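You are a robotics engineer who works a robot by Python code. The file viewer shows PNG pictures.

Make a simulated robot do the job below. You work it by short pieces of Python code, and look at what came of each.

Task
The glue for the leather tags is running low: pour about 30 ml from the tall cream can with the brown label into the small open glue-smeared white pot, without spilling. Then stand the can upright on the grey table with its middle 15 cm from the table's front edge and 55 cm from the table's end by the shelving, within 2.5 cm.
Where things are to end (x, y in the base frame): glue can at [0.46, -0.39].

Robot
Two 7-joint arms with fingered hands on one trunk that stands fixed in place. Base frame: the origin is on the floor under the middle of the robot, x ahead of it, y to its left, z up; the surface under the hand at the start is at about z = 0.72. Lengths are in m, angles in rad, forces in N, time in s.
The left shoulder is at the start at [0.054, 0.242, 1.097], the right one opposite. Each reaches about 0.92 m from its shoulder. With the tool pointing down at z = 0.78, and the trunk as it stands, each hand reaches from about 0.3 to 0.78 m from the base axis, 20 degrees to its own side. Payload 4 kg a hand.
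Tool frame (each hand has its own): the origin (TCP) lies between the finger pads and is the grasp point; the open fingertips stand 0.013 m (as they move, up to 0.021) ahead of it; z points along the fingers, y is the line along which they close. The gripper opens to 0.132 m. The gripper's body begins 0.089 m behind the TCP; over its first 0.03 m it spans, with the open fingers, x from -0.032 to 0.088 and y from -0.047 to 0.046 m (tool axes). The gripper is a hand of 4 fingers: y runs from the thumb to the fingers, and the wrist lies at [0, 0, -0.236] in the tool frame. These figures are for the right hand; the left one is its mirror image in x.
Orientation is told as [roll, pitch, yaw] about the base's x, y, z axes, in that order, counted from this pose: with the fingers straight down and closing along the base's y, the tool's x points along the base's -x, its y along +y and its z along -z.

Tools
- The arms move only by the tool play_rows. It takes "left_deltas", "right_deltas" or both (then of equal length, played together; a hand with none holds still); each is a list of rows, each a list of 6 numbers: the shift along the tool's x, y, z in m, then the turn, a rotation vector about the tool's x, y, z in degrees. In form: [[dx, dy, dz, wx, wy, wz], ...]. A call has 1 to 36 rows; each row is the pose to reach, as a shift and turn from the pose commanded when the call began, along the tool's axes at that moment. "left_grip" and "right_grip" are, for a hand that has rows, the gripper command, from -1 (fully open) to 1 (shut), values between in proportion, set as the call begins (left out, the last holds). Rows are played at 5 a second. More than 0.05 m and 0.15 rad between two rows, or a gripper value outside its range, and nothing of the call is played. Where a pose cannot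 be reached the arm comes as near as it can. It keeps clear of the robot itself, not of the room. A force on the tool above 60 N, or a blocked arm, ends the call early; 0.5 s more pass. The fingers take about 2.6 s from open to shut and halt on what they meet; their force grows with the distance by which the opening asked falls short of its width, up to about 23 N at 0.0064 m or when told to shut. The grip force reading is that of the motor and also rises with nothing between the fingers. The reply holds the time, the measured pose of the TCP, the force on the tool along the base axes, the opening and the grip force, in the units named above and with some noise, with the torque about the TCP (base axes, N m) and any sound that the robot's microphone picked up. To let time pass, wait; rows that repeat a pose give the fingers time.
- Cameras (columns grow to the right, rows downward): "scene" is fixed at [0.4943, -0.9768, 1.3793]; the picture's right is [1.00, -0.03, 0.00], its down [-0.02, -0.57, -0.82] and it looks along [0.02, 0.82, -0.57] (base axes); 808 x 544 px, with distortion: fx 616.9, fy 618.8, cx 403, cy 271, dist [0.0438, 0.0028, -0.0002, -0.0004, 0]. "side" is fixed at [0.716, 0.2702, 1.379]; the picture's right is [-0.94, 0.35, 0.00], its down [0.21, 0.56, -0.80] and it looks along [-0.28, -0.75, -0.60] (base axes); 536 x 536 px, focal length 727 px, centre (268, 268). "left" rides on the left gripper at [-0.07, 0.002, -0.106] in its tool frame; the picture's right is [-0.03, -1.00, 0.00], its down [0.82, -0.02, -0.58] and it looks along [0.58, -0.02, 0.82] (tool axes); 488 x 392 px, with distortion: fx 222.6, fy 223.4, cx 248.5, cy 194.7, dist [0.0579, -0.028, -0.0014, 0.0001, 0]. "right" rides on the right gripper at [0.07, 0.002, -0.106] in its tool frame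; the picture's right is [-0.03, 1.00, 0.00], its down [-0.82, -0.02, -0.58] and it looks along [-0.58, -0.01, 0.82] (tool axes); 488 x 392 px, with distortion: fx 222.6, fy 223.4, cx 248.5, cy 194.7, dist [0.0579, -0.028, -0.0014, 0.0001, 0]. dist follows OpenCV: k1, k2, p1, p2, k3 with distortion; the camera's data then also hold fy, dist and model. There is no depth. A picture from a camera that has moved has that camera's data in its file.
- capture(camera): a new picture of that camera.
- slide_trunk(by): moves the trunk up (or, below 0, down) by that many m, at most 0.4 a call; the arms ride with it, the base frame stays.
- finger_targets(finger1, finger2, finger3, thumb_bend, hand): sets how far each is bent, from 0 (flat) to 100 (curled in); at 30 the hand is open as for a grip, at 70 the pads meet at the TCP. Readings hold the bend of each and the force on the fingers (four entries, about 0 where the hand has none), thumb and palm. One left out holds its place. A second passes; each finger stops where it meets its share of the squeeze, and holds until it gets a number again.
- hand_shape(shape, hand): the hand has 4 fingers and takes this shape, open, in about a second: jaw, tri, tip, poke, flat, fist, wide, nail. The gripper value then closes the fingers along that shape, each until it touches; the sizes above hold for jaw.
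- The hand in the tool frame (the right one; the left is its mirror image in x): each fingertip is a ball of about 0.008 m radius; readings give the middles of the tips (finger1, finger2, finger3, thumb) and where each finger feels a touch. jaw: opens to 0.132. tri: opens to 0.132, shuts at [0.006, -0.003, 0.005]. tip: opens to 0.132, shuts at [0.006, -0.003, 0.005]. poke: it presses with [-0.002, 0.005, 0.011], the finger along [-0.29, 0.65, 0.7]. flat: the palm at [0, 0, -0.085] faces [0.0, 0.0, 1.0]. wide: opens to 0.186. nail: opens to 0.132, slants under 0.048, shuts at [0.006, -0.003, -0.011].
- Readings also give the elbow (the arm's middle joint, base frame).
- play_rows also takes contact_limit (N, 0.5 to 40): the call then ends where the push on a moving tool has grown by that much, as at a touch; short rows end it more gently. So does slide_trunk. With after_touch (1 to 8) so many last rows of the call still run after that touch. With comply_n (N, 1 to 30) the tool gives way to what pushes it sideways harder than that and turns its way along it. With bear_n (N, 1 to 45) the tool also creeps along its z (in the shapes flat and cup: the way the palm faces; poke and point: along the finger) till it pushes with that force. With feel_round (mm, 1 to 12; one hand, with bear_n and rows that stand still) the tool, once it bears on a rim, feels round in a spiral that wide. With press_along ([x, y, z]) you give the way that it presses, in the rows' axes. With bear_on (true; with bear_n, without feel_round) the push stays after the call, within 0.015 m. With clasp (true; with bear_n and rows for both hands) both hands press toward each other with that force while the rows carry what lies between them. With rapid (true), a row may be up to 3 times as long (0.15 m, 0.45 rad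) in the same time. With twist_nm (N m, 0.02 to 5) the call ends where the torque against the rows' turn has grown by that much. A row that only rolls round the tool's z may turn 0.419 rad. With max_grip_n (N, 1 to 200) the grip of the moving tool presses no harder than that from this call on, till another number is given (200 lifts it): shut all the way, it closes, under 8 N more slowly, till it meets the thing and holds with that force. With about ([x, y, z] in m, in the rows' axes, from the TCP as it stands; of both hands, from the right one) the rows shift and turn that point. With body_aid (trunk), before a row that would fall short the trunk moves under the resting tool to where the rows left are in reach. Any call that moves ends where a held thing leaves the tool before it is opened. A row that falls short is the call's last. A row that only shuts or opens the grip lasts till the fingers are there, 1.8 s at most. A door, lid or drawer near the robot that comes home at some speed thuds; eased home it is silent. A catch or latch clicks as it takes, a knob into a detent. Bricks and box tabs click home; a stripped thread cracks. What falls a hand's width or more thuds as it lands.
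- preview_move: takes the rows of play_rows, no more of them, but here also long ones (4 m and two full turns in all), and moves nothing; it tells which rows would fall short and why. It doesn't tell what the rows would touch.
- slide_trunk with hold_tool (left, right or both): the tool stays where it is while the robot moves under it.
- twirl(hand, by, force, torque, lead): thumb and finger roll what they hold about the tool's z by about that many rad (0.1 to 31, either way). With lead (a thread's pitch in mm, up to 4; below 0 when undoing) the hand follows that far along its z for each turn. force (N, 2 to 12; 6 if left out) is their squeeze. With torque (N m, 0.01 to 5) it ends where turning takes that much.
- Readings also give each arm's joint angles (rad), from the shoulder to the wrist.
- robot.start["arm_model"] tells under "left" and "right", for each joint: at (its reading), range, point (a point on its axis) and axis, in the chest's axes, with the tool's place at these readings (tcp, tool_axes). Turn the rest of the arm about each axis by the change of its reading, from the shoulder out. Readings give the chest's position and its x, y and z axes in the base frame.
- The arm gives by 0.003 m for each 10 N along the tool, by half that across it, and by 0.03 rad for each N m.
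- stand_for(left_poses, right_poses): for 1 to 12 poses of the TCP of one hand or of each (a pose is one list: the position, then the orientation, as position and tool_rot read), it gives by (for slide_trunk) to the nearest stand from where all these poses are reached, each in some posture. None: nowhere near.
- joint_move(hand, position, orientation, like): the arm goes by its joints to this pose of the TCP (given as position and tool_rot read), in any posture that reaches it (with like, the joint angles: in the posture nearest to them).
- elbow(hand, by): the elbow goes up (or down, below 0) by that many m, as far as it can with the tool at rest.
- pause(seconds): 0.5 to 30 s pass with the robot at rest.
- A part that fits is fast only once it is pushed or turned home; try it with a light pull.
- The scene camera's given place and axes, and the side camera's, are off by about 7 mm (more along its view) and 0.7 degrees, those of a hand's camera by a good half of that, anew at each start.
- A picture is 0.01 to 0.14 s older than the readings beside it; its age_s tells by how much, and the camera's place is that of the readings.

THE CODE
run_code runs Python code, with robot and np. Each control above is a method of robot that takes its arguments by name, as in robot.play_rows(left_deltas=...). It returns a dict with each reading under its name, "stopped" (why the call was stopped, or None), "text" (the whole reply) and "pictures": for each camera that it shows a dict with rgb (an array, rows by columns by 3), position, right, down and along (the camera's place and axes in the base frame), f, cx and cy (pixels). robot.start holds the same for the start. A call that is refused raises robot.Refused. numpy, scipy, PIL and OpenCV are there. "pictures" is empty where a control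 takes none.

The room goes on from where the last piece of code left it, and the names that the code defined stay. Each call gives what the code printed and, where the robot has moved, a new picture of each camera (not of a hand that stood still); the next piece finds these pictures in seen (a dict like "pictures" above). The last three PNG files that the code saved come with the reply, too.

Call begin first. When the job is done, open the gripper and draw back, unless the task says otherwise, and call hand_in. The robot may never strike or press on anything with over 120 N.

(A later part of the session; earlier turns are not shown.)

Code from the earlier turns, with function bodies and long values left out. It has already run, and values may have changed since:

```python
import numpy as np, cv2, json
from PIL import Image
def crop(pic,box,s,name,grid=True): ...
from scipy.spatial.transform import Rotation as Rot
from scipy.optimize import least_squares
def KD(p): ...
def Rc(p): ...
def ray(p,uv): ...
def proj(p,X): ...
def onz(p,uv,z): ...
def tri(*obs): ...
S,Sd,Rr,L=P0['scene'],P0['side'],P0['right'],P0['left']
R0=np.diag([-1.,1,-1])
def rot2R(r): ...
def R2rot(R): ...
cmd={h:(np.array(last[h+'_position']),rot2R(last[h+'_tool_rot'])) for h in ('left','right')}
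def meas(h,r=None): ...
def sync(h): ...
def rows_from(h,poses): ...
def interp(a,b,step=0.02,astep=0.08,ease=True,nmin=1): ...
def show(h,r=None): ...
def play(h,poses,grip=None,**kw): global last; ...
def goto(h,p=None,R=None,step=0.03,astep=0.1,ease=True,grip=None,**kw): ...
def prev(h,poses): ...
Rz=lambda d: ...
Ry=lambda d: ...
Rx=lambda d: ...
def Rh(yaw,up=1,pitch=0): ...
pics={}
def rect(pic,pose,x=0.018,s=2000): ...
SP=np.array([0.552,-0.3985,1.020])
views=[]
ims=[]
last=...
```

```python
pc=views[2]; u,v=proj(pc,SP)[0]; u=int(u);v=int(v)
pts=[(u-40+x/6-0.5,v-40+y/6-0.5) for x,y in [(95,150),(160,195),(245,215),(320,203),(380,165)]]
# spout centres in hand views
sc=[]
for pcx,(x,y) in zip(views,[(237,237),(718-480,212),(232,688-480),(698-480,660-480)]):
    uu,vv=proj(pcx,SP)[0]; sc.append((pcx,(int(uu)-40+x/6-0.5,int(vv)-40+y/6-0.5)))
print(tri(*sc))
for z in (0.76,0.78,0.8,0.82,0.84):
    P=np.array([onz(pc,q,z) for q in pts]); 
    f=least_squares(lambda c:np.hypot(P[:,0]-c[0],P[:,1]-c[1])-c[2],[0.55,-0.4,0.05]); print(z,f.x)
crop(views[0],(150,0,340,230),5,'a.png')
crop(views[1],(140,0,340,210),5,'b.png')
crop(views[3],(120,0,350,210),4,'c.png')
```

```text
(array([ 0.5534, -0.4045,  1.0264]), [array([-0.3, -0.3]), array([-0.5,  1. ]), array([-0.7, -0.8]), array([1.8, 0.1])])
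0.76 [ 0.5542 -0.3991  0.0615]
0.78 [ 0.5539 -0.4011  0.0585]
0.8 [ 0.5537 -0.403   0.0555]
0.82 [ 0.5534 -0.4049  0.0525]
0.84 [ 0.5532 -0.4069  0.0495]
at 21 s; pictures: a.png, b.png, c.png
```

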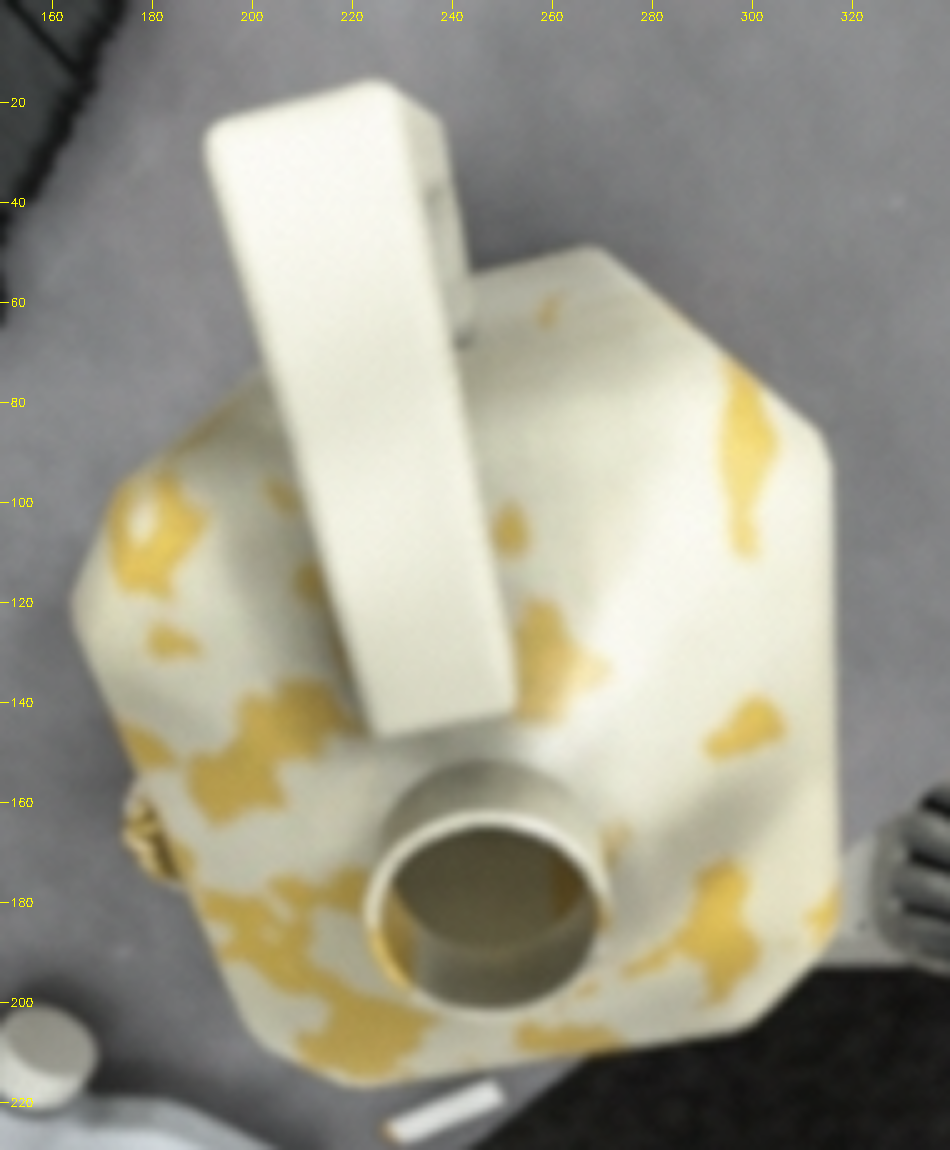

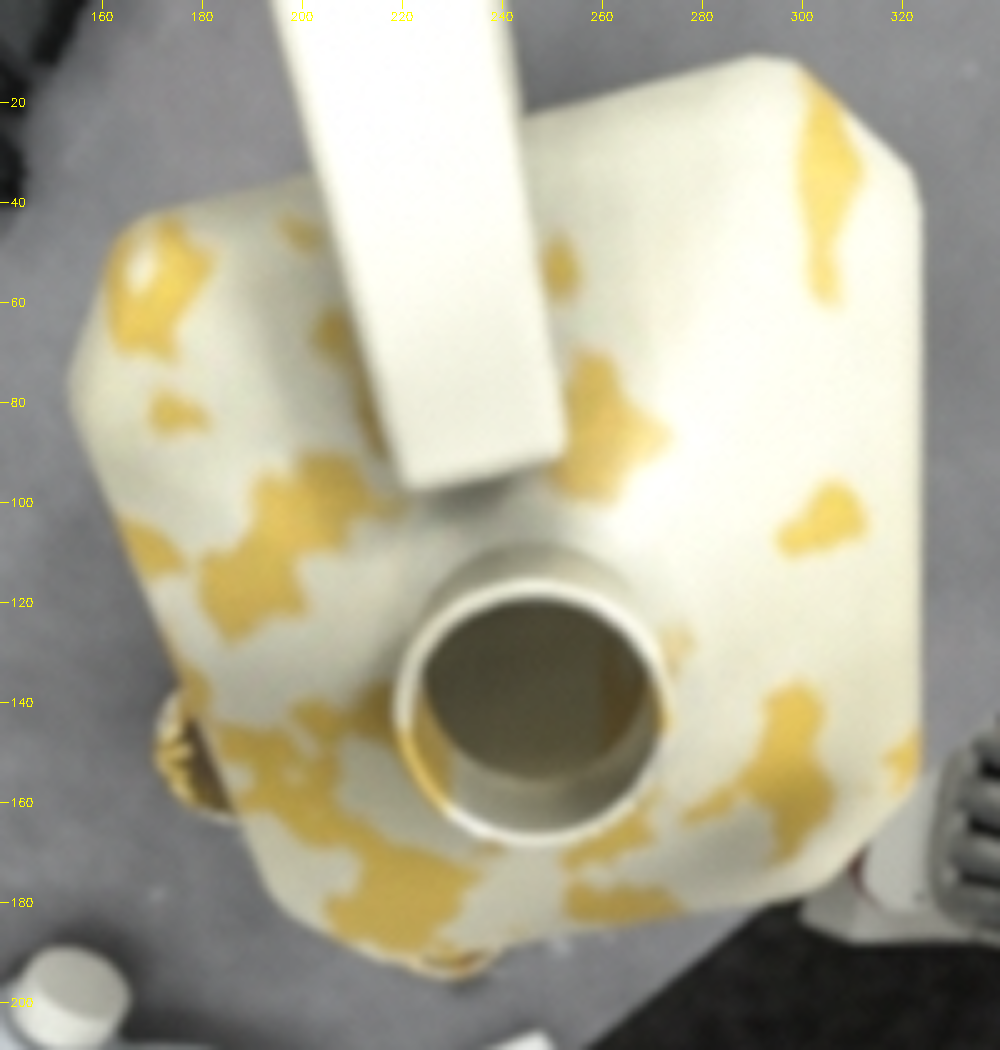

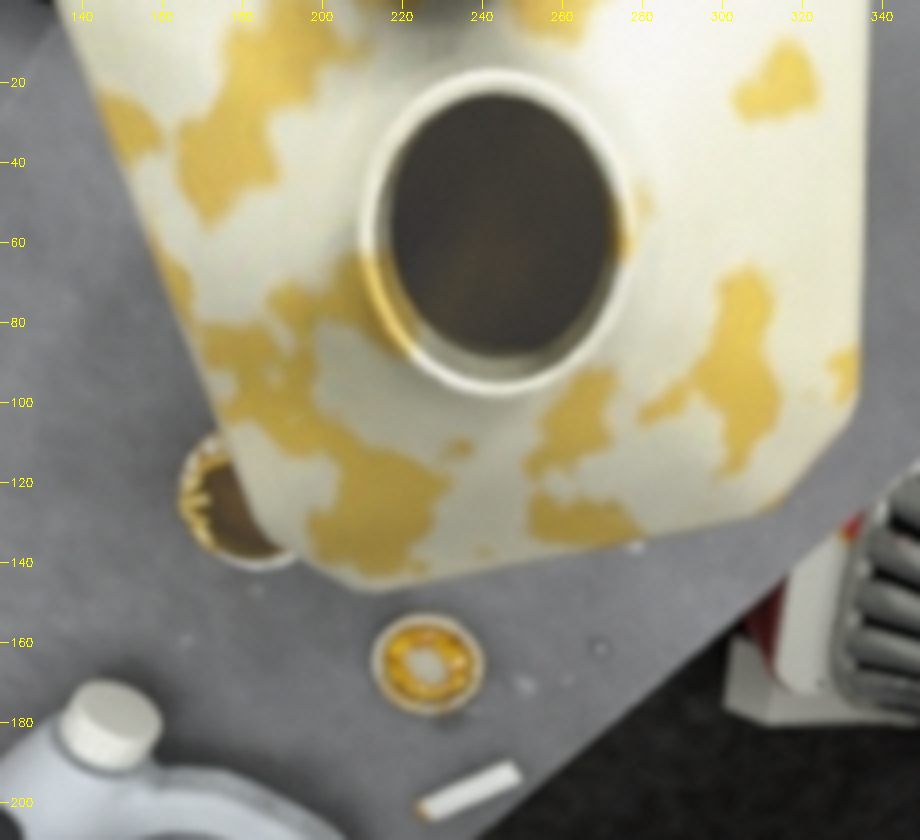

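```python
import copy
cams={'S':S,'Sd':Sd,'R0':Rr,'v0':views[0],'v1':views[1],'v2':views[2],'v3':views[3]}
obs={
'spout':{'S':(440.3,237.3),'Sd':(191.7,151.2),'v0':sc[0][1],'v1':sc[1][1],'v2':sc[2][1],'v3':sc[3][1]},
'h_o_p':{'S':(474.5,292),'Sd':(146,120),'v0':(190,24.5)},
'h_o_m':{'S':(454.5,295.5),'Sd':(162,116.3),'v0':(227.5,15),'R0':(287,371)},
'h_i_m':{'S':(438.3,256.5),'v0':(253.3,141.5),'v1':(253,90),'R0':(354,367)},
'h_i_p':{'S':(456.3,254.3),'Sd':(171,146.5),'v0':(224,147.5),'v1':(221,98)},
'h_b_m':{'S':(451.5,376),'R0':(273,266.5)},
'lid':{'Sd':(218,501),'v3':(226.3,165.3)},
'redcap':{'Sd':(292,169.5),'R0':(49,24)},
}
crop(S,(260,410,320,470),8,'t1.png');crop(Sd,(310,280,370,340),8,'t2.png');crop(Rr,(285,50,345,110),8,'t3.png');crop(views[0],(340,40,400,100),8,'t4.png')
ims=[np.array(Image.open(f't{i}.png')) for i in range(1,5)]
Image.fromarray(np.vstack([np.hstack(ims[:2]),np.hstack(ims[2:])])).save('a.png')
cur=seen
crop(cur['scene'],(340,120,540,220),5,'b.png');crop(cur['side'],(100,80,320,180),5,'c.png')
print(last['right_fingertips'])
p,R=meas('right'); T=p+np.array(last['right_fingertips'])@R.T
print(proj(S,T),proj(Sd,T))
```

```text
[[0.0182, 0.0825, 0.0001], [-0.018, 0.0818, -0.0001], [-0.0185, -0.0822, 0.0001], [0.0172, -0.0833, -0.0003]]
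[[365.4295 188.8265]
 [366.734  174.0857]
 [508.1754 171.9916]
 [514.5212 185.8476]] [[276.766  115.7887]
 [289.3949 130.7805]
 [121.7212 159.0287]
 [113.0745 141.8556]]
at 21 s; pictures: a.png, b.png, c.png
```

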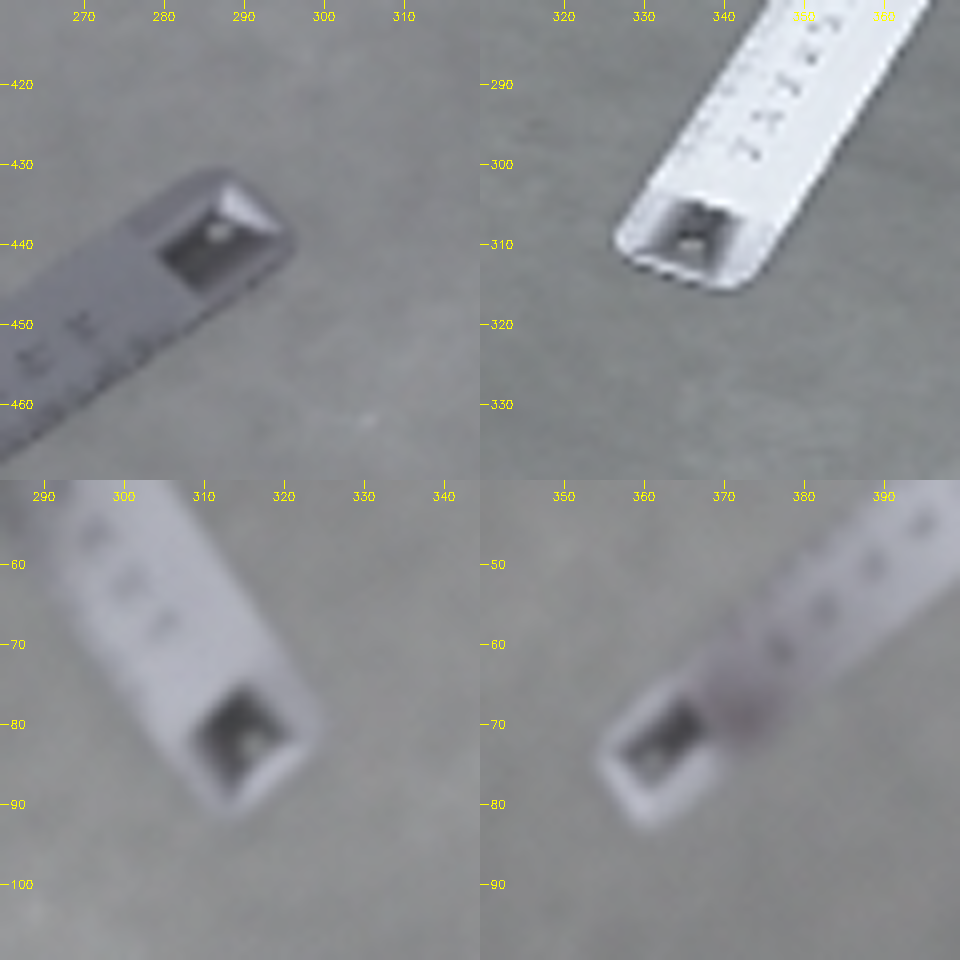

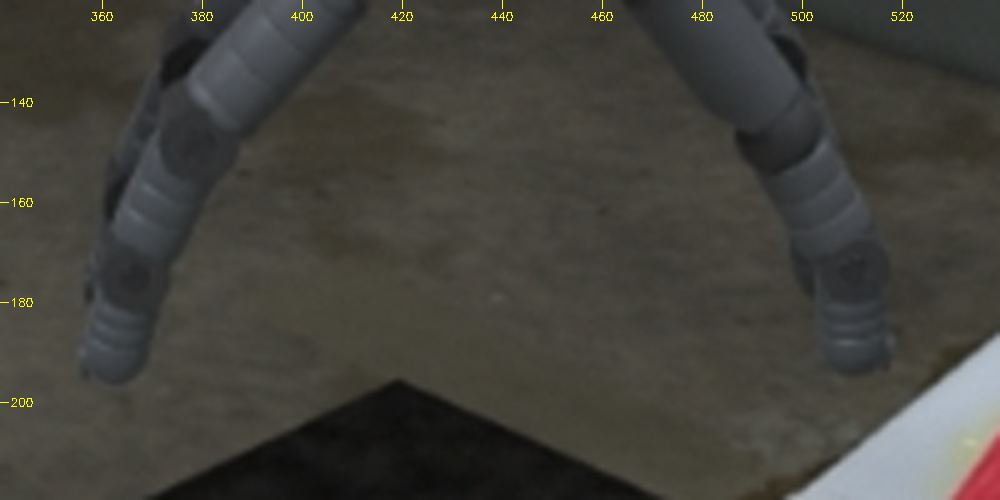

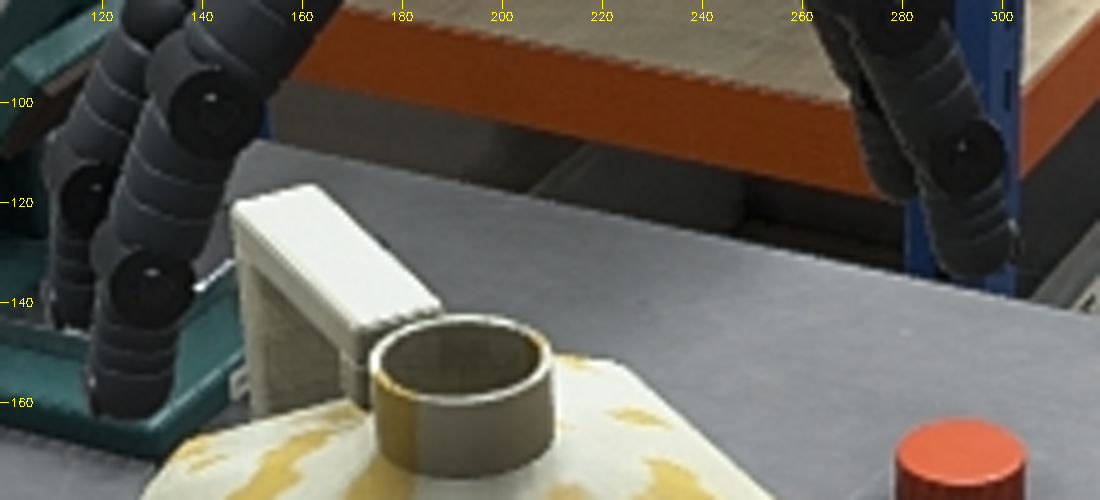

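```python
obs['ruler']={'S':(286.7,438.2),'Sd':(336,310),'R0':(316,82.3),'v0':(361,73.8)}
known=[('S',T[0],(362.3,189.6)),('S',T[3],(510.5,188)),('Sd',T[1],(293.5,127)),('Sd',T[2],(125.5,155.3))]
grp=lambda n:'S' if n=='S' else 'Sd' if n=='Sd' else 'L' if n[0] in 'lL' else 'R'
def adj(p,d):
    q=dict(p); M=Rc(p); q['position']=np.array(p['position'])+M.T@d[:3]
    M2=Rot.from_rotvec(d[3:]).as_matrix()@M; q['right'],q['down'],q['along']=M2; return q
def BA():
    names=list(obs); G=['S','Sd','R','L']
    X0=np.array([tri(*[(cams[c],uv) for c,uv in obs[n].items()])[0] for n in names])
    def res(x):
        d={g:x[6*i:6*i+6] for i,g in enumerate(G)}; X=x[24:].reshape(-1,3); r=[]
        C={c:adj(cams[c],d[grp(c)]) for c in cams}
        for n,Xi in zip(names,X):
            for c,uv in obs[n].items(): r+=list((proj(C[c],Xi)[0]-uv)/(0.6 if grp(c) in('S','Sd') else 1.2))
        for c,Xk,uv in known: r+=list((proj(C[c],Xk)[0]-uv)/1.2)
        for g in G:
            k=1 if g in('S','Sd') else 0.55
            r+=list(d[g][:3]/(np.array([.005,.005,.008])*k))+list(d[g][3:]/(0.009*k))
        return np.array(r)
    f=least_squares(res,np.r_[np.zeros(24),X0.ravel()],loss='soft_l1')
    d={g:f.x[6*i:6*i+6] for i,g in enumerate(G)}; PX=dict(zip(names,f.x[24:].reshape(-1,3)))
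    for g in G: print(g,d[g])
    for n in names: print(n,PX[n],{c:np.round(proj(adj(cams[c],d[grp(c)]),PX[n])[0]-uv,1).tolist() for c,uv in obs[n].items()})
    return d,PX
DC,PX=BA()
cal=lambda p,g:adj(p,DC[g])
C={c:cal(cams[c],grp(c)) for c in cams}
print('pot',tri((C['S'],(507,335.5)),(C['Sd'],(127,426))))
zt=PX['ruler'][2]-0.001
for uv in [(394,452),(410,459.5),(480,449.5),(488,437)]: print('S',uv,onz(C['S'],uv,zt))
for uv in [(146,353),(175,397),(195,399),(261,372),(266,361)]: print('Sd',uv,onz(C['Sd'],uv,zt))
for z in (0.96,0.97,0.98):
    print(z,[np.round(onz(C['v1'],uv,z)[:2]-PX['spout'][:2],3).tolist() for uv in [(167,43),(294,10),(324,37),(324,156),(304,177),(216,192),(195,180),(153,76)]])
```

```text
S [ 0.0014 -0.0094 -0.0036  0.0128 -0.0032  0.0035]
Sd [-0.0074 -0.0003  0.0018  0.0047 -0.0049 -0.0024]
R [-0.0031  0.0005  0.012   0.0005 -0.0018  0.0009]
L [ 0. -0.  0. -0.  0. -0.]
spout [ 0.5562 -0.3971  1.0181] {'S': [0.1, 1.9], 'Sd': [-0.4, -0.3], 'v0': [-0.1, 0.5], 'v1': [-0.1, 1.6], 'v2': [-0.2, -0.3], 'v3': [2.5, 0.2]}
h_o_p [ 0.5827 -0.4902  1.0156] {'S': [-0.2, -0.3], 'Sd': [0.1, 0.3], 'v0': [-0.6, -0.5]}
h_o_m [ 0.5631 -0.4934  1.0158] {'S': [0.4, -1.6], 'Sd': [0.3, 0.1], 'v0': [0.1, -0.3], 'R0': [-1.5, -2.8]}
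h_i_m [ 0.5513 -0.4294  1.0176] {'S': [-0.1, -0.6], 'v0': [-0.4, -0.8], 'v1': [-0.3, -0.5], 'R0': [1.3, -1.1]}
h_i_p [ 0.5713 -0.4234  1.0138] {'S': [-0.2, 1.2], 'Sd': [0.0, -0.5], 'v0': [0.2, -0.1], 'v1': [-1.0, 1.9]}
h_b_m [ 0.5653 -0.4927  0.9014] {'S': [-0.1, 0.3], 'R0': [1.6, 2.6]}
lid [ 0.6083 -0.1796  0.7286] {'Sd': [-0.0, 0.0], 'v3': [0.4, 0.1]}
redcap [ 0.2823 -0.7729  0.7439] {'Sd': [0.0, 0.0], 'R0': [-0.1, 0.1]}
ruler [ 0.3588 -0.423   0.7204] {'S': [0.0, 0.1], 'Sd': [0.1, 0.0], 'R0': [-0.3, 0.9], 'v0': [1.2, 0.7]}
pot (array([ 0.6775, -0.2777,  0.7676]), [array([0.7, 0. ]), array([ 1. , -0.2])])
S (394, 452) [ 0.5025 -0.4487  0.7194]
S (410, 459.5) [ 0.5232 -0.461   0.7194]
S (480, 449.5) [ 0.6166 -0.4474  0.7194]
S (488, 437) [ 0.6302 -0.4272  0.7194]
Sd (146, 353) [ 0.6263 -0.4334  0.7194]
Sd (175, 397) [ 0.6109 -0.3453  0.7194]
Sd (195, 399) [ 0.5891 -0.3336  0.7194]
Sd (261, 372) [ 0.4982 -0.3481  0.7194]
Sd (266, 361) [ 0.4854 -0.3643  0.7194]
0.96 [[0.056, -0.053], [-0.034, -0.069], [-0.057, -0.054], [-0.074, 0.039], [-0.058, 0.062], [0.036, 0.078], [0.056, 0.063], [0.073, -0.033]]
0.97 [[0.053, -0.054], [-0.033, -0.069], [-0.055, -0.054], [-0.07, 0.034], [-0.055, 0.056], [0.034, 0.072], [0.053, 0.057], [0.069, -0.034]]
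0.98 [[0.05, -0.054], [-0.031, -0.068], [-0.052, -0.054], [-0.067, 0.029], [-0.052, 0.05], [0.032, 0.065], [0.05, 0.051], [0.065, -0.035]]
at 21 s; pictures: none, as the robot has not moved
```

```python
CAN=np.array([0.555,-0.398,0.72]); YAW=9.3
POT=np.array([0.6765,-0.2775,0.768])
goto('right',[0.40,-0.44,1.08],Rz(90)@R0); show('right')
Rg=Rh(YAW,1); zg=Rg[:,2]
pre=np.array([*CAN[:2],0.838])-zg*0.13
gr=np.array([*CAN[:2],0.838])-zg*0.035
path=[(pre+[0,0,0.12],Rg),(pre,Rg),(gr,Rg),(gr+[0,0,0.06],Rg)]
def pourpose(yaw,tilt,lip,lip_t=np.array([0.18,-0.018,0.035])):
    R=Rh(yaw,1)@Rz(-tilt); return (lip-R@lip_t,R)
for yaw in (9,-10,-30):
    pp=path+[(gr+[0.1,0,0.1],Rh(yaw,1)@Rz(-45)),pourpose(yaw,80,POT+[0,0,0.08]),pourpose(yaw,100,POT+[0,0,0.03])]
    print(yaw,prev('right',pp[:3])); 
    try: print(prev('right',pp))
    except robot.Refused as e: print(e)
```

```text
right t 23.6 stop None
   position [0.4025, -0.4418, 1.0764];   tool_rot [-0.004, -0.002, 1.567];   ft_force [-0.2, 0.4, 0.3];   ft_torque [0.02, -0.04, -0.01];   finger_gap 0.1479;   gripper_force 0.1;   bend [22.0, 22.0, 22.0, 19.0];   finger forces [0.0, 0.0, 0.0, 0.0, 0.0, 0.0];   joint angles [-0.073, 1.918, 0.564, 1.861, -1.131, 1.778, 0.473];   elbow [0.1045, -0.5701, 1.2226];
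9 right hand would fall short: row 1, 2, 3 (row 1: joint 4 at its end (1 is at the shoulder); short by 0.072 m and 1.257 rad; another posture of the arm reaches the last pose; with body_aid the robot looks for a place from which the rows are in reach)
right fingertips at the last pose, as now bent (base frame): [[0.534, -0.487, 0.853], [0.534, -0.487, 0.817], [0.508, -0.325, 0.818], [0.508, -0.324, 0.854]]
right hand would fall short: row 1, 2, 3, 4, 5, 7 (row 1: joint 4 at its end (1 is at the shoulder); short by 0.072 m and 1.257 rad; another posture of the arm reaches the last pose; with body_aid the robot looks for a place from which the rows are in reach)
right fingertips at the last pose, as now bent (base frame): [[0.665, -0.426, 0.922], [0.67, -0.461, 0.928], [0.675, -0.489, 0.767], [0.669, -0.454, 0.759]]
-10 right hand would fall short: row 1, 2, 3 (row 1: joint 4 at its end (1 is at the shoulder); short by 0.072 m and 1.257 rad; another posture of the arm reaches the last pose; with body_aid the robot looks for a place from which the rows are in reach)
right fingertips at the last pose, as now bent (base frame): [[0.534, -0.487, 0.853], [0.534, -0.487, 0.817], [0.508, -0.325, 0.818], [0.508, -0.324, 0.854]]
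right hand would fall short: row 1, 2, 3, 4, 5, 6, 7 (row 1: joint 4 at its end (1 is at the shoulder); short by 0.072 m and 1.257 rad; another posture of the arm reaches the last pose; with body_aid the robot looks for a place from which the rows are in reach)
right fingertips at the last pose, as now bent (base frame): [[0.618, -0.414, 0.922], [0.612, -0.449, 0.928], [0.607, -0.477, 0.767], [0.613, -0.442, 0.759]]
-30 right hand would fall short: row 1, 2, 3 (row 1: joint 4 at its end (1 is at the shoulder); short by 0.072 m and 1.257 rad; another posture of the arm reaches the last pose; with body_aid the robot looks for a place from which the rows are in reach)
right fingertips at the last pose, as now bent (base frame): [[0.534, -0.487, 0.853], [0.534, -0.487, 0.817], [0.508, -0.325, 0.818], [0.508, -0.324, 0.854]]
right hand would fall short: row 1, 2, 3, 4, 5, 6, 7 (row 1: joint 4 at its end (1 is at the shoulder); short by 0.072 m and 1.257 rad; another posture of the arm reaches the last pose; with body_aid the robot looks for a place from which the rows are in reach)
right fingertips at the last pose, as now bent (base frame): [[0.576, -0.386, 0.922], [0.558, -0.416, 0.928], [0.544, -0.441, 0.767], [0.561, -0.41, 0.759]]
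at 24 s; pictures: scene, right, side
```

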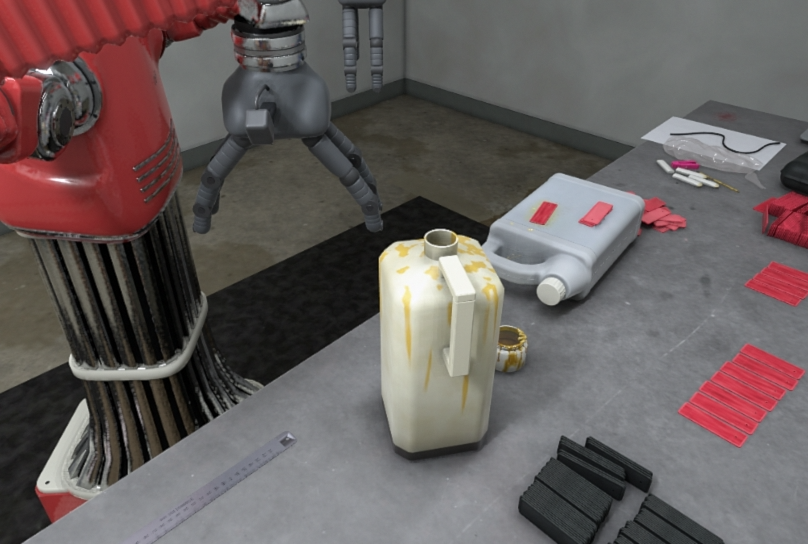

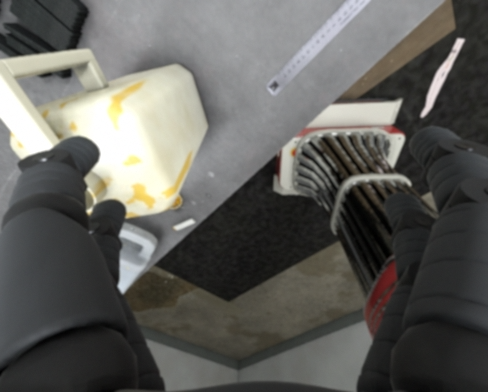

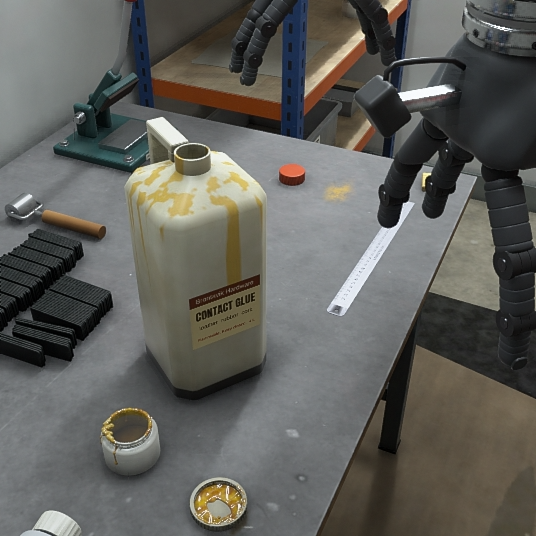

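```python
AM=robot.start['arm_model']
def fk(h,q,r=None,dz=0):
    r=r or last; m=AM[h]
    Rm=np.eye(3); t=np.zeros(3); pts=[]
    for i in range(7):
        pt=np.array(m['point'][i]); ax=np.array(m['axis'][i]); ax=ax/np.linalg.norm(ax)
        pts.append(Rm@pt+t)
        Ri=Rot.from_rotvec(ax*(q[i]-m['at'][i])).as_matrix()
        t=t+Rm@(pt-Ri@pt); Rm=Rm@Ri
    p=Rm@np.array(m['tcp'])+t; R=Rm@np.array(m['tool_axes']).T
    A=np.array(r['chest axes']).T; c=np.array(r['chest position'])+[0,0,dz]
    U,_,Vt=np.linalg.svd(A@R)
    return c+A@p,U@Vt,np.array(pts)@A.T+c
p,R,pts=fk('right',last['right_joint angles']); print(p,R2rot(R),pts,last['right_position'],last['chest position'])
def ik(h,pose,q0,w=0.01,dz=0,elb=None):
    rg=np.array(AM[h]['range']); q0=np.clip(np.array(q0,float),rg[:,0]+0.03,rg[:,1]-0.03)
    def res(q):
        p,R,pts=fk(h,q,dz=dz)
        r=np.r_[(p-pose[0])*10,Rot.from_matrix(R@pose[1].T).as_rotvec()*2,w*(q-q0)]
        if elb is not None: r=np.r_[r,(pts[3][2]-elb)*0.5]
        return r
    f=least_squares(res,q0,bounds=(rg[:,0]+0.02,rg[:,1]-0.02))
    p,R,pts=fk(h,f.x,dz=dz)
    return f.x,np.linalg.norm(p-pose[0]),np.linalg.norm(Rot.from_matrix(R@pose[1].T).as_rotvec()),pts
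rng=np.random.default_rng(0); rg=np.array(AM['right']['range'])
for nm,pose in (('pre',(pre,Rg)),('gr',(gr,Rg))):
    for k in range(10):
        q,e,ea,pts=ik('right',pose,rng.uniform(rg[:,0],rg[:,1]),w=0.002)
        if e<0.002: print(nm,np.round(q,2),pts[3])
```

```text
[ 0.4021 -0.4488  1.0707] [-0.0032 -0.0079  1.5699] [[ 0.0537 -0.1703  1.0974]
 [ 0.0538 -0.2422  1.0975]
 [ 0.0611 -0.3421  1.1328]
 [ 0.1068 -0.5692  1.2252]
 [ 0.208  -0.5491  1.26  ]
 [ 0.4013 -0.4506  1.307 ]
 [ 0.4015 -0.4502  1.252 ]] [0.4025, -0.4418, 1.0764] [0.033, 0.0075, 1.1029]
pre [ 1.34  1.69 -2.24  2.2   1.65  0.98  1.04] [ 0.0302 -0.5963  1.0859]
pre [ 0.19 -0.32  1.16  2.2  -1.82  1.42 -2.79] [ 0.0866 -0.1587  0.7541]
pre [-0.65  0.56  0.45  2.2  -0.68  0.15  2.95] [-0.1324 -0.4422  0.8708]
pre [-0.11 -0.14  0.88  2.2  -1.68  1.05 -2.72] [-0.013  -0.2182  0.7497]
pre [-0.43  0.22  0.61  2.2  -1.46  0.54 -2.72] [-0.1078 -0.335   0.7953]
pre [ 0.56  1.66 -1.51  2.2  -1.45 -1.07 -2.09] [ 0.0547 -0.5972  1.0998]
pre [ 1.54  1.71 -2.41  2.2  -1.5  -0.94 -2.11] [ 0.0205 -0.5952  1.0797]
pre [ 0.55  1.66 -1.5   2.2  -1.45 -1.07 -2.09] [ 0.0551 -0.5972  1.1   ]
pre [-0.02 -0.2   0.97  2.2   1.42 -1.17  0.41] [ 0.0167 -0.1964  0.7474]
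gr [ 0.56  1.49 -1.25  2.07 -1.29 -0.85 -2.2 ] [ 0.0865 -0.5924  1.0489]
gr [-0.34  0.72  0.21  2.07 -2.84  0.04 -1.14] [-0.0382 -0.4795  0.8499]
gr [ 0.48 -0.38  1.17  2.06  1.05 -1.44  0.25] [ 0.1804 -0.1368  0.7831]
gr [ 0.48 -0.38  1.17  2.06  1.05 -1.44  0.25] [ 0.1804 -0.1368  0.7831]
gr [-0.35  0.77  0.18  2.07  2.2   0.06  0.13] [-0.0356 -0.4932  0.8629]
gr [ 1.77  1.44 -2.54  2.07  1.9   0.98  1.  ] [ 0.1184 -0.5906  1.0764]
gr [ 0.42  1.49 -1.1   2.07  1.85  0.83  0.94] [ 0.0835 -0.5923  1.0462]
at 24 s; pictures: none, as the robot has not moved
```

```python
qa=np.array(last['right_joint angles'])
A=(np.array([0.48,-0.55,1.17]),Ry(-35)@Rz(90)@R0)
qA,e,ea,pts=ik('right',A,qa); print('A',np.round(qA,2),e,ea,pts[3])
B=(np.array([0.56,-0.56,1.17]),Rh(0,1))
qB,e,ea,pts=ik('right',B,[0.5,1.6,-0.6,1.9,1.5,0.6,0.8]); print('B',np.round(qB,2),e,ea,pts[3])
for s in np.linspace(0,1,9):
    p,R,pts=fk('right',qA+(qB-qA)*s); print(p,R[:,2],pts[3])
q=qB
seq=[B,(np.array([0.52,-0.62,1.0]),Rh(-5,1)),(np.array([0.42,-0.60,0.87]),Rh(-5,1)),(pre,Rg),(gr,Rg),(gr+[0,0,0.06],Rg),(gr+[0.1,0,0.1],Rh(0,1)@Rz(-45)),pourpose(0,80,POT+[0,0,0.08]),pourpose(0,100,POT+[0,0,0.03])]
for a,b in zip(seq[:-1],seq[1:]):
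    for ps in interp(a,b,0.05,0.2,False):
        q,e,ea,pts=ik('right',ps,q,w=0.03)
    print(np.round(q,2),round(e,4),round(ea,3),pts[3],pts[5])
print(prev('right',[A]))
```

```text
A [ 0.1   1.73  0.67  1.68 -1.44  1.57  0.21] 1.5026172612408247e-06 1.1751437889445932e-05 [ 0.0804 -0.5881  1.1729]
B [ 0.58  2.09 -0.64  1.99  2.25  0.3   1.29] 3.2735865733132465e-06 4.476469182367076e-05 [ 0.0063 -0.5583  1.2521]
[ 0.48 -0.55  1.17] [ 0.5736 -0.     -0.8192] [ 0.0804 -0.5881  1.1729]
[ 0.4744 -0.437   1.1621] [ 0.4809  0.4153 -0.7721] [ 0.0783 -0.5852  1.1857]
[ 0.4549 -0.3497  1.1883] [ 0.3515  0.7437 -0.5687] [ 0.074  -0.5821  1.198 ]
[ 0.4468 -0.3028  1.2401] [ 0.2922  0.9235 -0.2485] [ 0.0676 -0.5788  1.2095]
[ 0.464  -0.3024  1.2947] [0.3631 0.9274 0.0897] [ 0.0592 -0.5753  1.2202]
[ 0.5029 -0.3453  1.3255] [0.5494 0.7677 0.3297] [ 0.0487 -0.5716  1.2299]
[ 0.5451 -0.4177  1.3135] [0.7739 0.4992 0.3896] [ 0.0363 -0.5675  1.2386]
[ 0.5685 -0.4973  1.2565] [0.9427 0.2111 0.2583] [ 0.0222 -0.5631  1.246 ]
[ 0.56 -0.56  1.17] [1. 0. 0.] [ 0.0063 -0.5583  1.2521]
[ 0.6   1.94 -1.09  1.94  1.93  0.66  1.39] 0.0 0.0 [ 0.0206 -0.5823  1.1937] [ 0.2846 -0.5994  1.    ]
[ 0.49  1.85 -1.44  1.97  1.77  1.12  1.38] 0.0 0.0 [ 0.0343 -0.5909  1.1612] [ 0.1846 -0.5794  0.87  ]
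[ 0.47  1.66 -1.43  2.2   1.69  1.08  1.05] 0.0 0.0 [ 0.0571 -0.5972  1.1012] [ 0.1935 -0.4573  0.838 ]
[ 0.61  1.49 -1.3   2.07  1.86  0.85  0.95] 0.0 0.0 [ 0.0876 -0.5924  1.05  ] [ 0.2873 -0.4419  0.838 ]
[ 0.67  1.61 -1.25  2.19  1.98  0.79  0.89] 0.0 0.0 [ 0.0702 -0.5967  1.0888] [ 0.2873 -0.4419  0.898 ]
[ 0.9   1.38 -1.18  2.07  2.51  0.75 -0.37] 0.0 0.0 [ 0.1287 -0.5839  1.037 ] [ 0.3842 -0.4038  0.9379]
[ 0.83  1.27 -1.29  1.73  2.08  0.7  -0.56] 0.0 0.0 [ 0.1465 -0.5711  1.0011] [ 0.4052 -0.458   0.8345]
[ 0.88  1.28 -1.33  1.77  2.13  0.71 -0.95] 0.0 0.0 [ 0.147  -0.573   1.0086] [ 0.4052 -0.4518  0.8469]
every row is in reach
right fingertips at the last pose, as now bent (base frame): [[0.414, -0.571, 1.12], [0.414, -0.535, 1.12], [0.548, -0.535, 1.214], [0.549, -0.571, 1.215]]
at 24 s; pictures: scene, side
```

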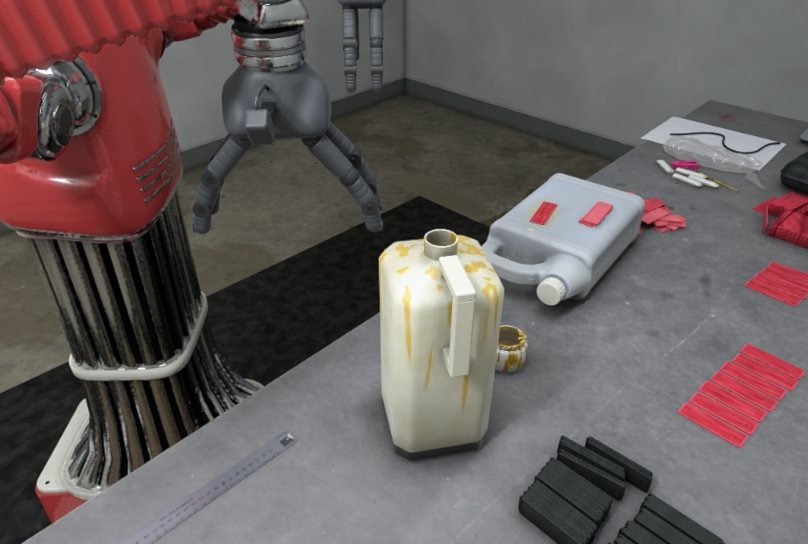

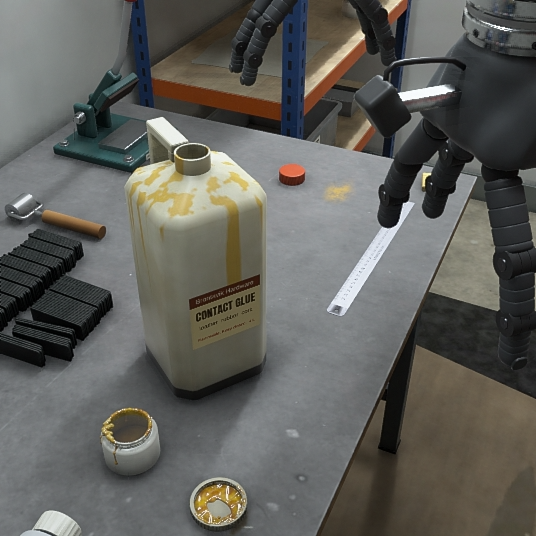

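```python
goto('right',*A); show('right')
A2=(np.array([0.58,-0.56,1.24]),Ry(-80)@Rz(90)@R0)
print(prev('right',[A2]))
goto('right',*A2); show('right')
B=(np.array([0.57,-0.57,1.18]),Rh(0,1))
qA=np.array(last['right_joint angles'])
qB,e,ea,pts=ik('right',B,[0.5,2.0,-0.6,1.9,1.8,0.4,1.2]); print(qB)
for s in np.linspace(0,1,9):
    p,R,pts=fk('right',qA+(qB-qA)*s); print(p,R[:,2],pts[3])
```

```text
right t 26.0 stop None
   position [0.4807, -0.5532, 1.1678];   tool_rot [-0.613, -0.002, 1.573];   ft_force [-1.0, -1.0, 0.4];   ft_torque [-0.02, -0.01, 0.01];   finger_gap 0.1479;   gripper_force 0.1;   bend [22.0, 22.0, 22.0, 19.0];   finger forces [0.0, 0.0, 0.0, 0.0, 0.0, 0.1];   joint angles [0.127, 1.714, 0.625, 1.663, -1.447, 1.562, 0.178];   elbow [0.0785, -0.5933, 1.1657];
every row is in reach
right fingertips at the last pose, as now bent (base frame): [[0.567, -0.581, 1.156], [0.567, -0.545, 1.156], [0.595, -0.545, 1.318], [0.595, -0.581, 1.319]]
right t 29.2 stop None
   position [0.5815, -0.5614, 1.237];   tool_rot [-1.393, 0.002, 1.57];   ft_force [-0.2, -0.7, 0.0];   ft_torque [0.03, 0.02, 0.02];   finger_gap 0.1479;   gripper_force 0.1;   bend [22.0, 22.0, 22.0, 19.0];   finger forces [0.0, 0.0, 0.1, 0.1, 0.0, 0.1];   joint angles [0.143, 1.492, 0.583, 1.787, -1.806, 0.801, 0.244];   elbow [0.0801, -0.5958, 1.0866];
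[ 0.512   2.1045 -0.5797  1.9287  2.1469  0.2913  1.4287]
[ 0.5816 -0.5704  1.2296] [ 0.984   0.0009 -0.1779] [ 0.0795 -0.5962  1.0868]
[ 0.5809 -0.4704  1.2072] [ 0.9074  0.3398 -0.2475] [ 0.0808 -0.596   1.1113]
[ 0.563  -0.3973  1.206 ] [ 0.7806  0.5877 -0.2128] [ 0.0794 -0.5944  1.1354]
[ 0.5477 -0.3574  1.2221] [ 0.6872  0.7203 -0.0943] [ 0.0752 -0.5913  1.159 ]
[ 0.5466 -0.352   1.2439] [0.6767 0.7342 0.0548] [ 0.0684 -0.5869  1.1817]
[ 0.5596 -0.3783  1.2575] [0.7497 0.6393 0.1709] [ 0.0589 -0.5811  1.2035]
[ 0.5766 -0.4304  1.2521] [0.8645 0.4587 0.2055] [ 0.047 -0.574  1.224]
[ 0.5837 -0.4986  1.2248] [0.9628 0.2295 0.1425] [ 0.0327 -0.5654  1.2431]
[ 0.57 -0.57  1.18] [1. 0. 0.] [ 0.0162 -0.5554  1.2606]
at 29 s; pictures: scene, right, side
```

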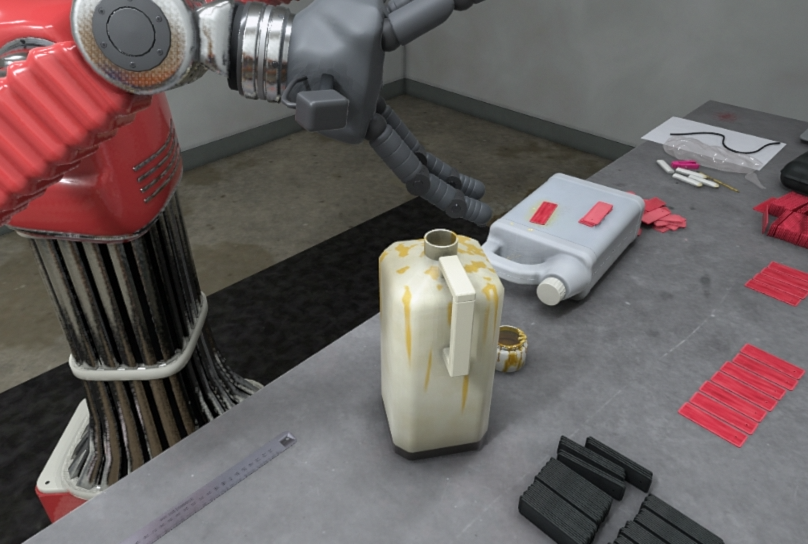

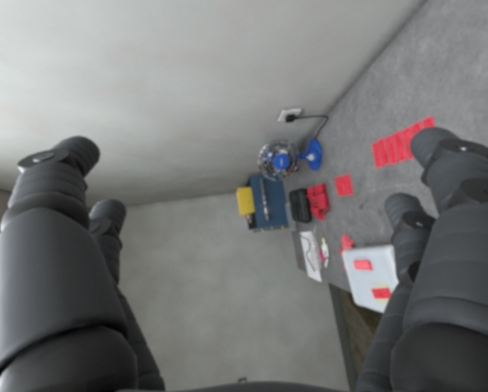

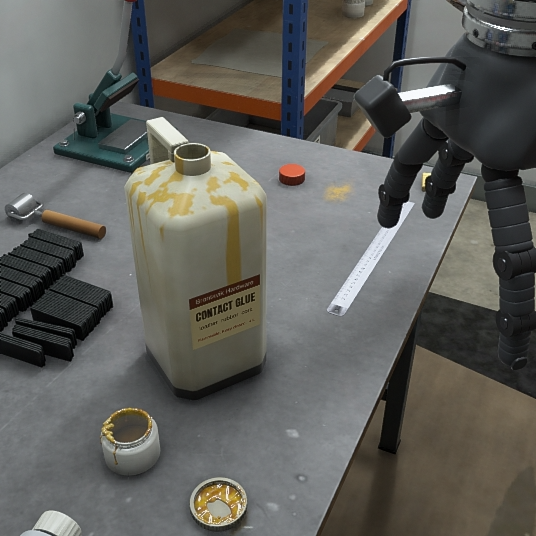

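```python
B=(np.array([0.57,-0.57,1.20]),Rh(0,1))
try:
    last=robot.joint_move(hand='right',position=list(map(float,B[0])),orientation=list(map(float,R2rot(B[1]))),like=list(map(float,qB)))
    cmd['right']=B
    show('right'); print(last['text'][:300]); print(meas('right'))
except robot.Refused as e: print(e)
```

```text
solution.py:74: UserWarning: Gimbal lock detected. Setting third angle to zero since it is not possible to uniquely determine all angles.
right t 36.8 stop None
   position [0.5704, -0.57, 1.1995];   tool_rot [-3.087, 1.567, 0.055];   ft_force [-1.6, 1.0, -0.9];   ft_torque [0.05, -0.01, 0.01];   finger_gap 0.1479;   gripper_force 0.0;   bend [22.0, 22.0, 22.0, 19.0];   finger forces [0.0, 0.1, 0.0, 0.0, 0.0, 0.1];   joint angles [0.56, 2.075, -0.569, 1.894, 2.133, 0.222, 1.431];   elbow [0.0118, -0.5603, 1.2464];
time: 36.8
left_position: [0.4668, -0.0377, 1.0981]
left_tool_rot: [-0.002, -0.002, 0.0]
left_ft_force: [-0.4, 0.6, 0.3]
left_ft_torque: [-0.02, -0.02, -0.01]
left_finger_gap: 0.132
left_gripper_force: 0.1
left_shape: jaw
left_bend: [30.0, 30.0, 30.0, 30.0]
left_finger forces: [0.0, 0.0, 0.0, 0.0, 0
(array([ 0.5704, -0.57  ,  1.1995]), array([[-0.0038,  0.0004,  1.    ],
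       [-0.0002, -1.    ,  0.0004],
       [ 1.    , -0.0002,  0.0038]]))
at 37 s; pictures: scene, right, side
```

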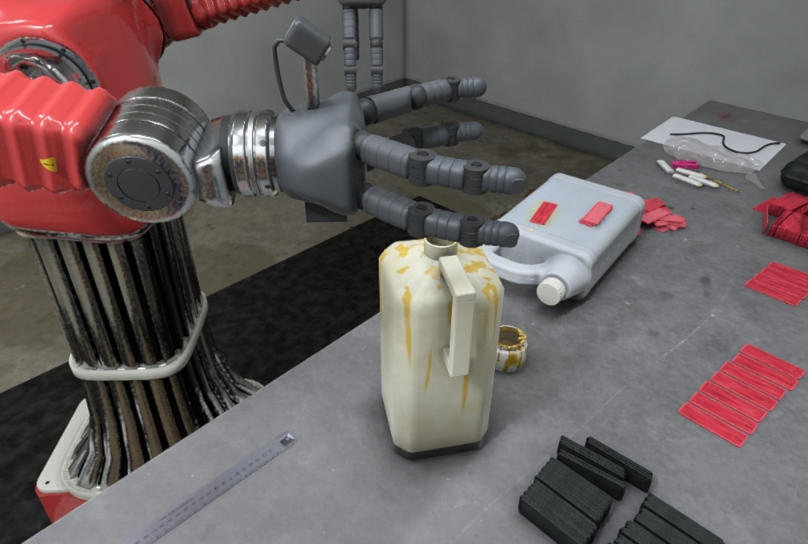

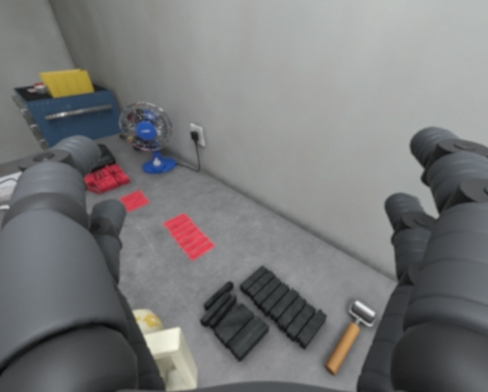

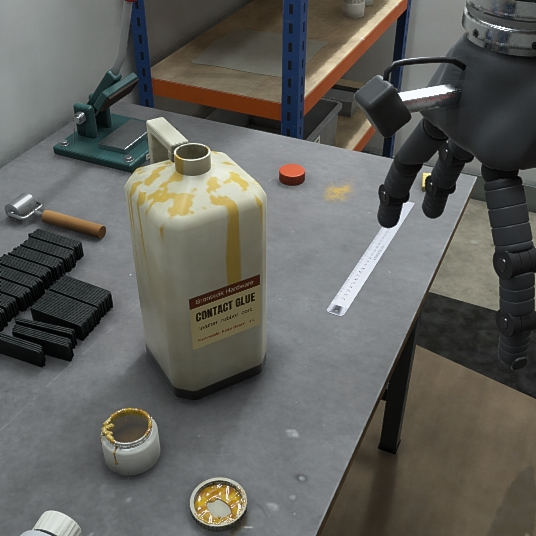

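```python
seq=[(np.array([0.53,-0.66,1.10]),Rh(-5,1)),(np.array([0.41,-0.62,0.89]),Rh(-5,1)),(pre-zg*0.01,Rg)]
print(prev('right',seq))
for ps in seq:
    goto('right',*ps); show('right')
    if last['stopped']: break
print(meas('right'),cmd['right'])
```

```text
every row is in reach
right fingertips at the last pose, as now bent (base frame): [[0.43, -0.502, 0.856], [0.43, -0.502, 0.82], [0.404, -0.34, 0.82], [0.403, -0.339, 0.856]]
right t 38.7 stop None
   position [0.5274, -0.6609, 1.0998];   tool_rot [2.18, 1.564, -1.042];   ft_force [-0.8, 0.5, 0.8];   ft_torque [-0.02, -0.05, 0.01];   finger_gap 0.1479;   gripper_force 0.1;   bend [22.0, 22.0, 22.0, 19.0];   finger forces [0.1, 0.0, 0.1, 0.0, 0.0, 0.0];   joint angles [0.845, 1.972, -1.045, 1.799, 1.679, 0.346, 1.7];   elbow [-0.0077, -0.5799, 1.1951];
right t 42.3 stop None
   position [0.411, -0.6218, 0.8896];   tool_rot [2.091, 1.563, -1.133];   ft_force [0.1, 0.3, 0.4];   ft_torque [0.02, 0.03, 0.02];   finger_gap 0.1479;   gripper_force 0.1;   bend [22.0, 22.0, 22.0, 19.0];   finger forces [0.0, 0.0, 0.0, 0.0, 0.0, 0.0];   joint angles [0.752, 1.887, -1.646, 1.925, 1.669, 1.028, 1.475];   elbow [0.0035, -0.5886, 1.1607];
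right t 44.9 stop None
   position [0.4178, -0.4196, 0.8396];   tool_rot [0.285, 1.569, -2.695];   ft_force [0.0, 0.0, 0.4];   ft_torque [0.04, 0.02, 0.0];   finger_gap 0.1479;   gripper_force 0.1;   bend [22.0, 22.0, 22.0, 19.0];   finger forces [0.0, 0.0, 0.0, 0.1, 0.0, 0.1];   joint angles [0.686, 1.67, -1.662, 2.183, 1.655, 1.082, 1.077];   elbow [0.0492, -0.5985, 1.1021];
(array([ 0.4178, -0.4196,  0.8396]), array([[ 0.0016,  0.1609,  0.987 ],
       [ 0.0008, -0.987 ,  0.1609],
       [ 1.    ,  0.0005, -0.0017]])) (array([ 0.4168, -0.4206,  0.838 ]), array([[ 0.    ,  0.1616,  0.9869],
       [ 0.    , -0.9869,  0.1616],
       [ 1.    ,  0.    ,  0.    ]]))
at 45 s; pictures: scene, right, side
```

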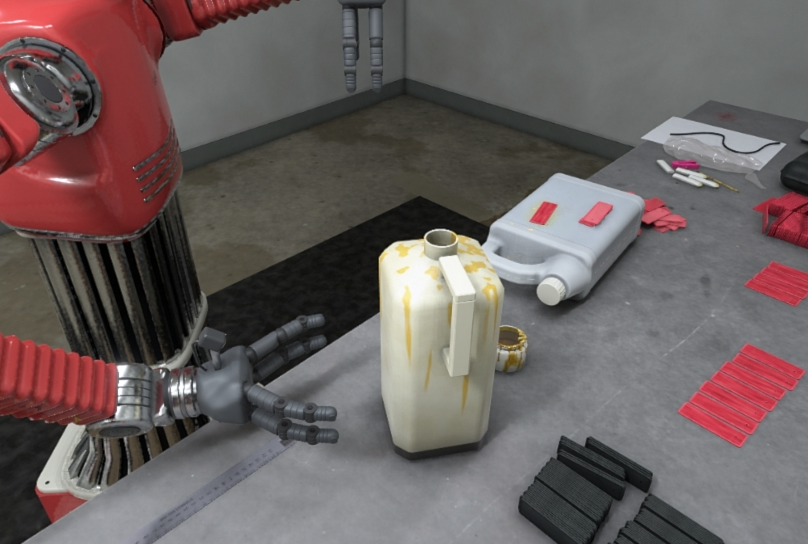

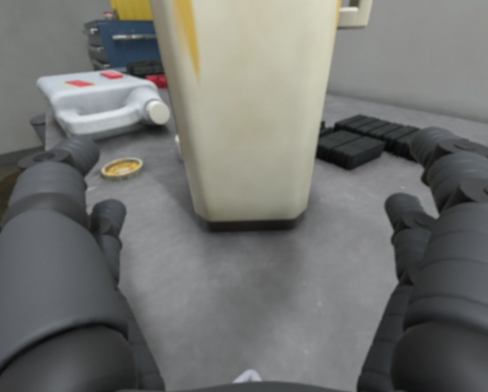

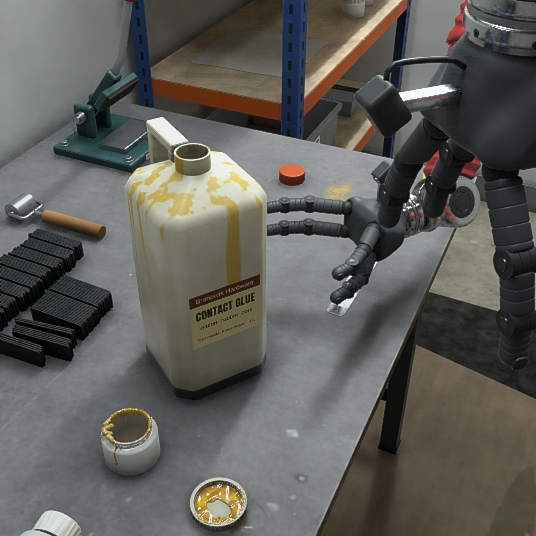

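```python
import warnings; warnings.filterwarnings('ignore')
pc=seen['right']; cams['v4']=pc
p,R=meas('right')
def can_lines(a=0.065,b=0.058,c=0.017,hs=0.245,H=0.30,rn=0.018):
    o=np.array([(a,b-c),(a-c,b),(-a+c,b),(-a,b-c),(-a,-b+c),(-a+c,-b),(a-c,-b),(a,-b+c)])
    Ls=[]
    for z in (0,hs): Ls.append(np.c_[np.r_[o,o[:1]],np.full(9,z)])
    for q in o: Ls.append(np.array([[*q,z] for z in np.linspace(0,hs,8)]))
    t=np.linspace(0,2*np.pi,25); Ls.append(np.c_[rn*np.cos(t),rn*np.sin(t),np.full(25,H)])
    Ls.append(np.array([[0,-b,0.183],[0,-0.096,0.183],[0,-0.096,0.297],[0,-0.028,0.297]]))
    return Ls
def overlay(pic,Ls,box=None,s=2,col=(0,255,255),pts=None,gain=1):
    im=pic['rgb']; box=box or (0,0,im.shape[1],im.shape[0]); x0,y0,x1,y1=box
    c=cv2.resize(np.ascontiguousarray(im[y0:y1,x0:x1]),None,fx=s,fy=s,interpolation=cv2.INTER_CUBIC)
    if gain!=1: c=np.clip(c.astype(float)*gain,0,255).astype(np.uint8)
    for l in Ls:
        if (((l-pic['position'])@pic['along'])<0.02).any(): continue
        uv=(proj(pic,l)-[x0,y0]+0.5)*s-0.5
        cv2.polylines(c,[np.round(uv*16).astype(np.int32)],False,col,1,cv2.LINE_AA,4)
    if pts is not None:
        for uv in (proj(pic,pts)-[x0,y0]+0.5)*s-0.5: cv2.circle(c,tuple(int(round(k)) for k in uv),3,(255,0,0),-1)
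    return c
T=p+np.array(last['right_fingertips'])@R.T
Lw=[CAN+l@Rz(YAW).T for l in can_lines()]
Image.fromarray(overlay(pc,Lw,pts=T,s=2)).save('a.png')
Image.fromarray(np.hstack([overlay(cal(seen['scene'],'S'),Lw,(240,200,540,480),2,pts=T),overlay(cal(seen['side'],'Sd'),Lw,(110,125,390,405),2,pts=T)])).save('b.png')
crop(pc,(170,170,330,250),6,'c.png')
for uv in [(207,231),(297,229),(193,216),(307,213)]: print((onz(pc,uv,0.72)-p)@R)
```

```text
[-0.1194 -0.0532  0.0857]
[-0.1195  0.0543  0.0861]
[-0.1194 -0.0756  0.1137]
[-0.1194  0.0724  0.115 ]
at 45 s; pictures: a.png, b.png, c.png
```

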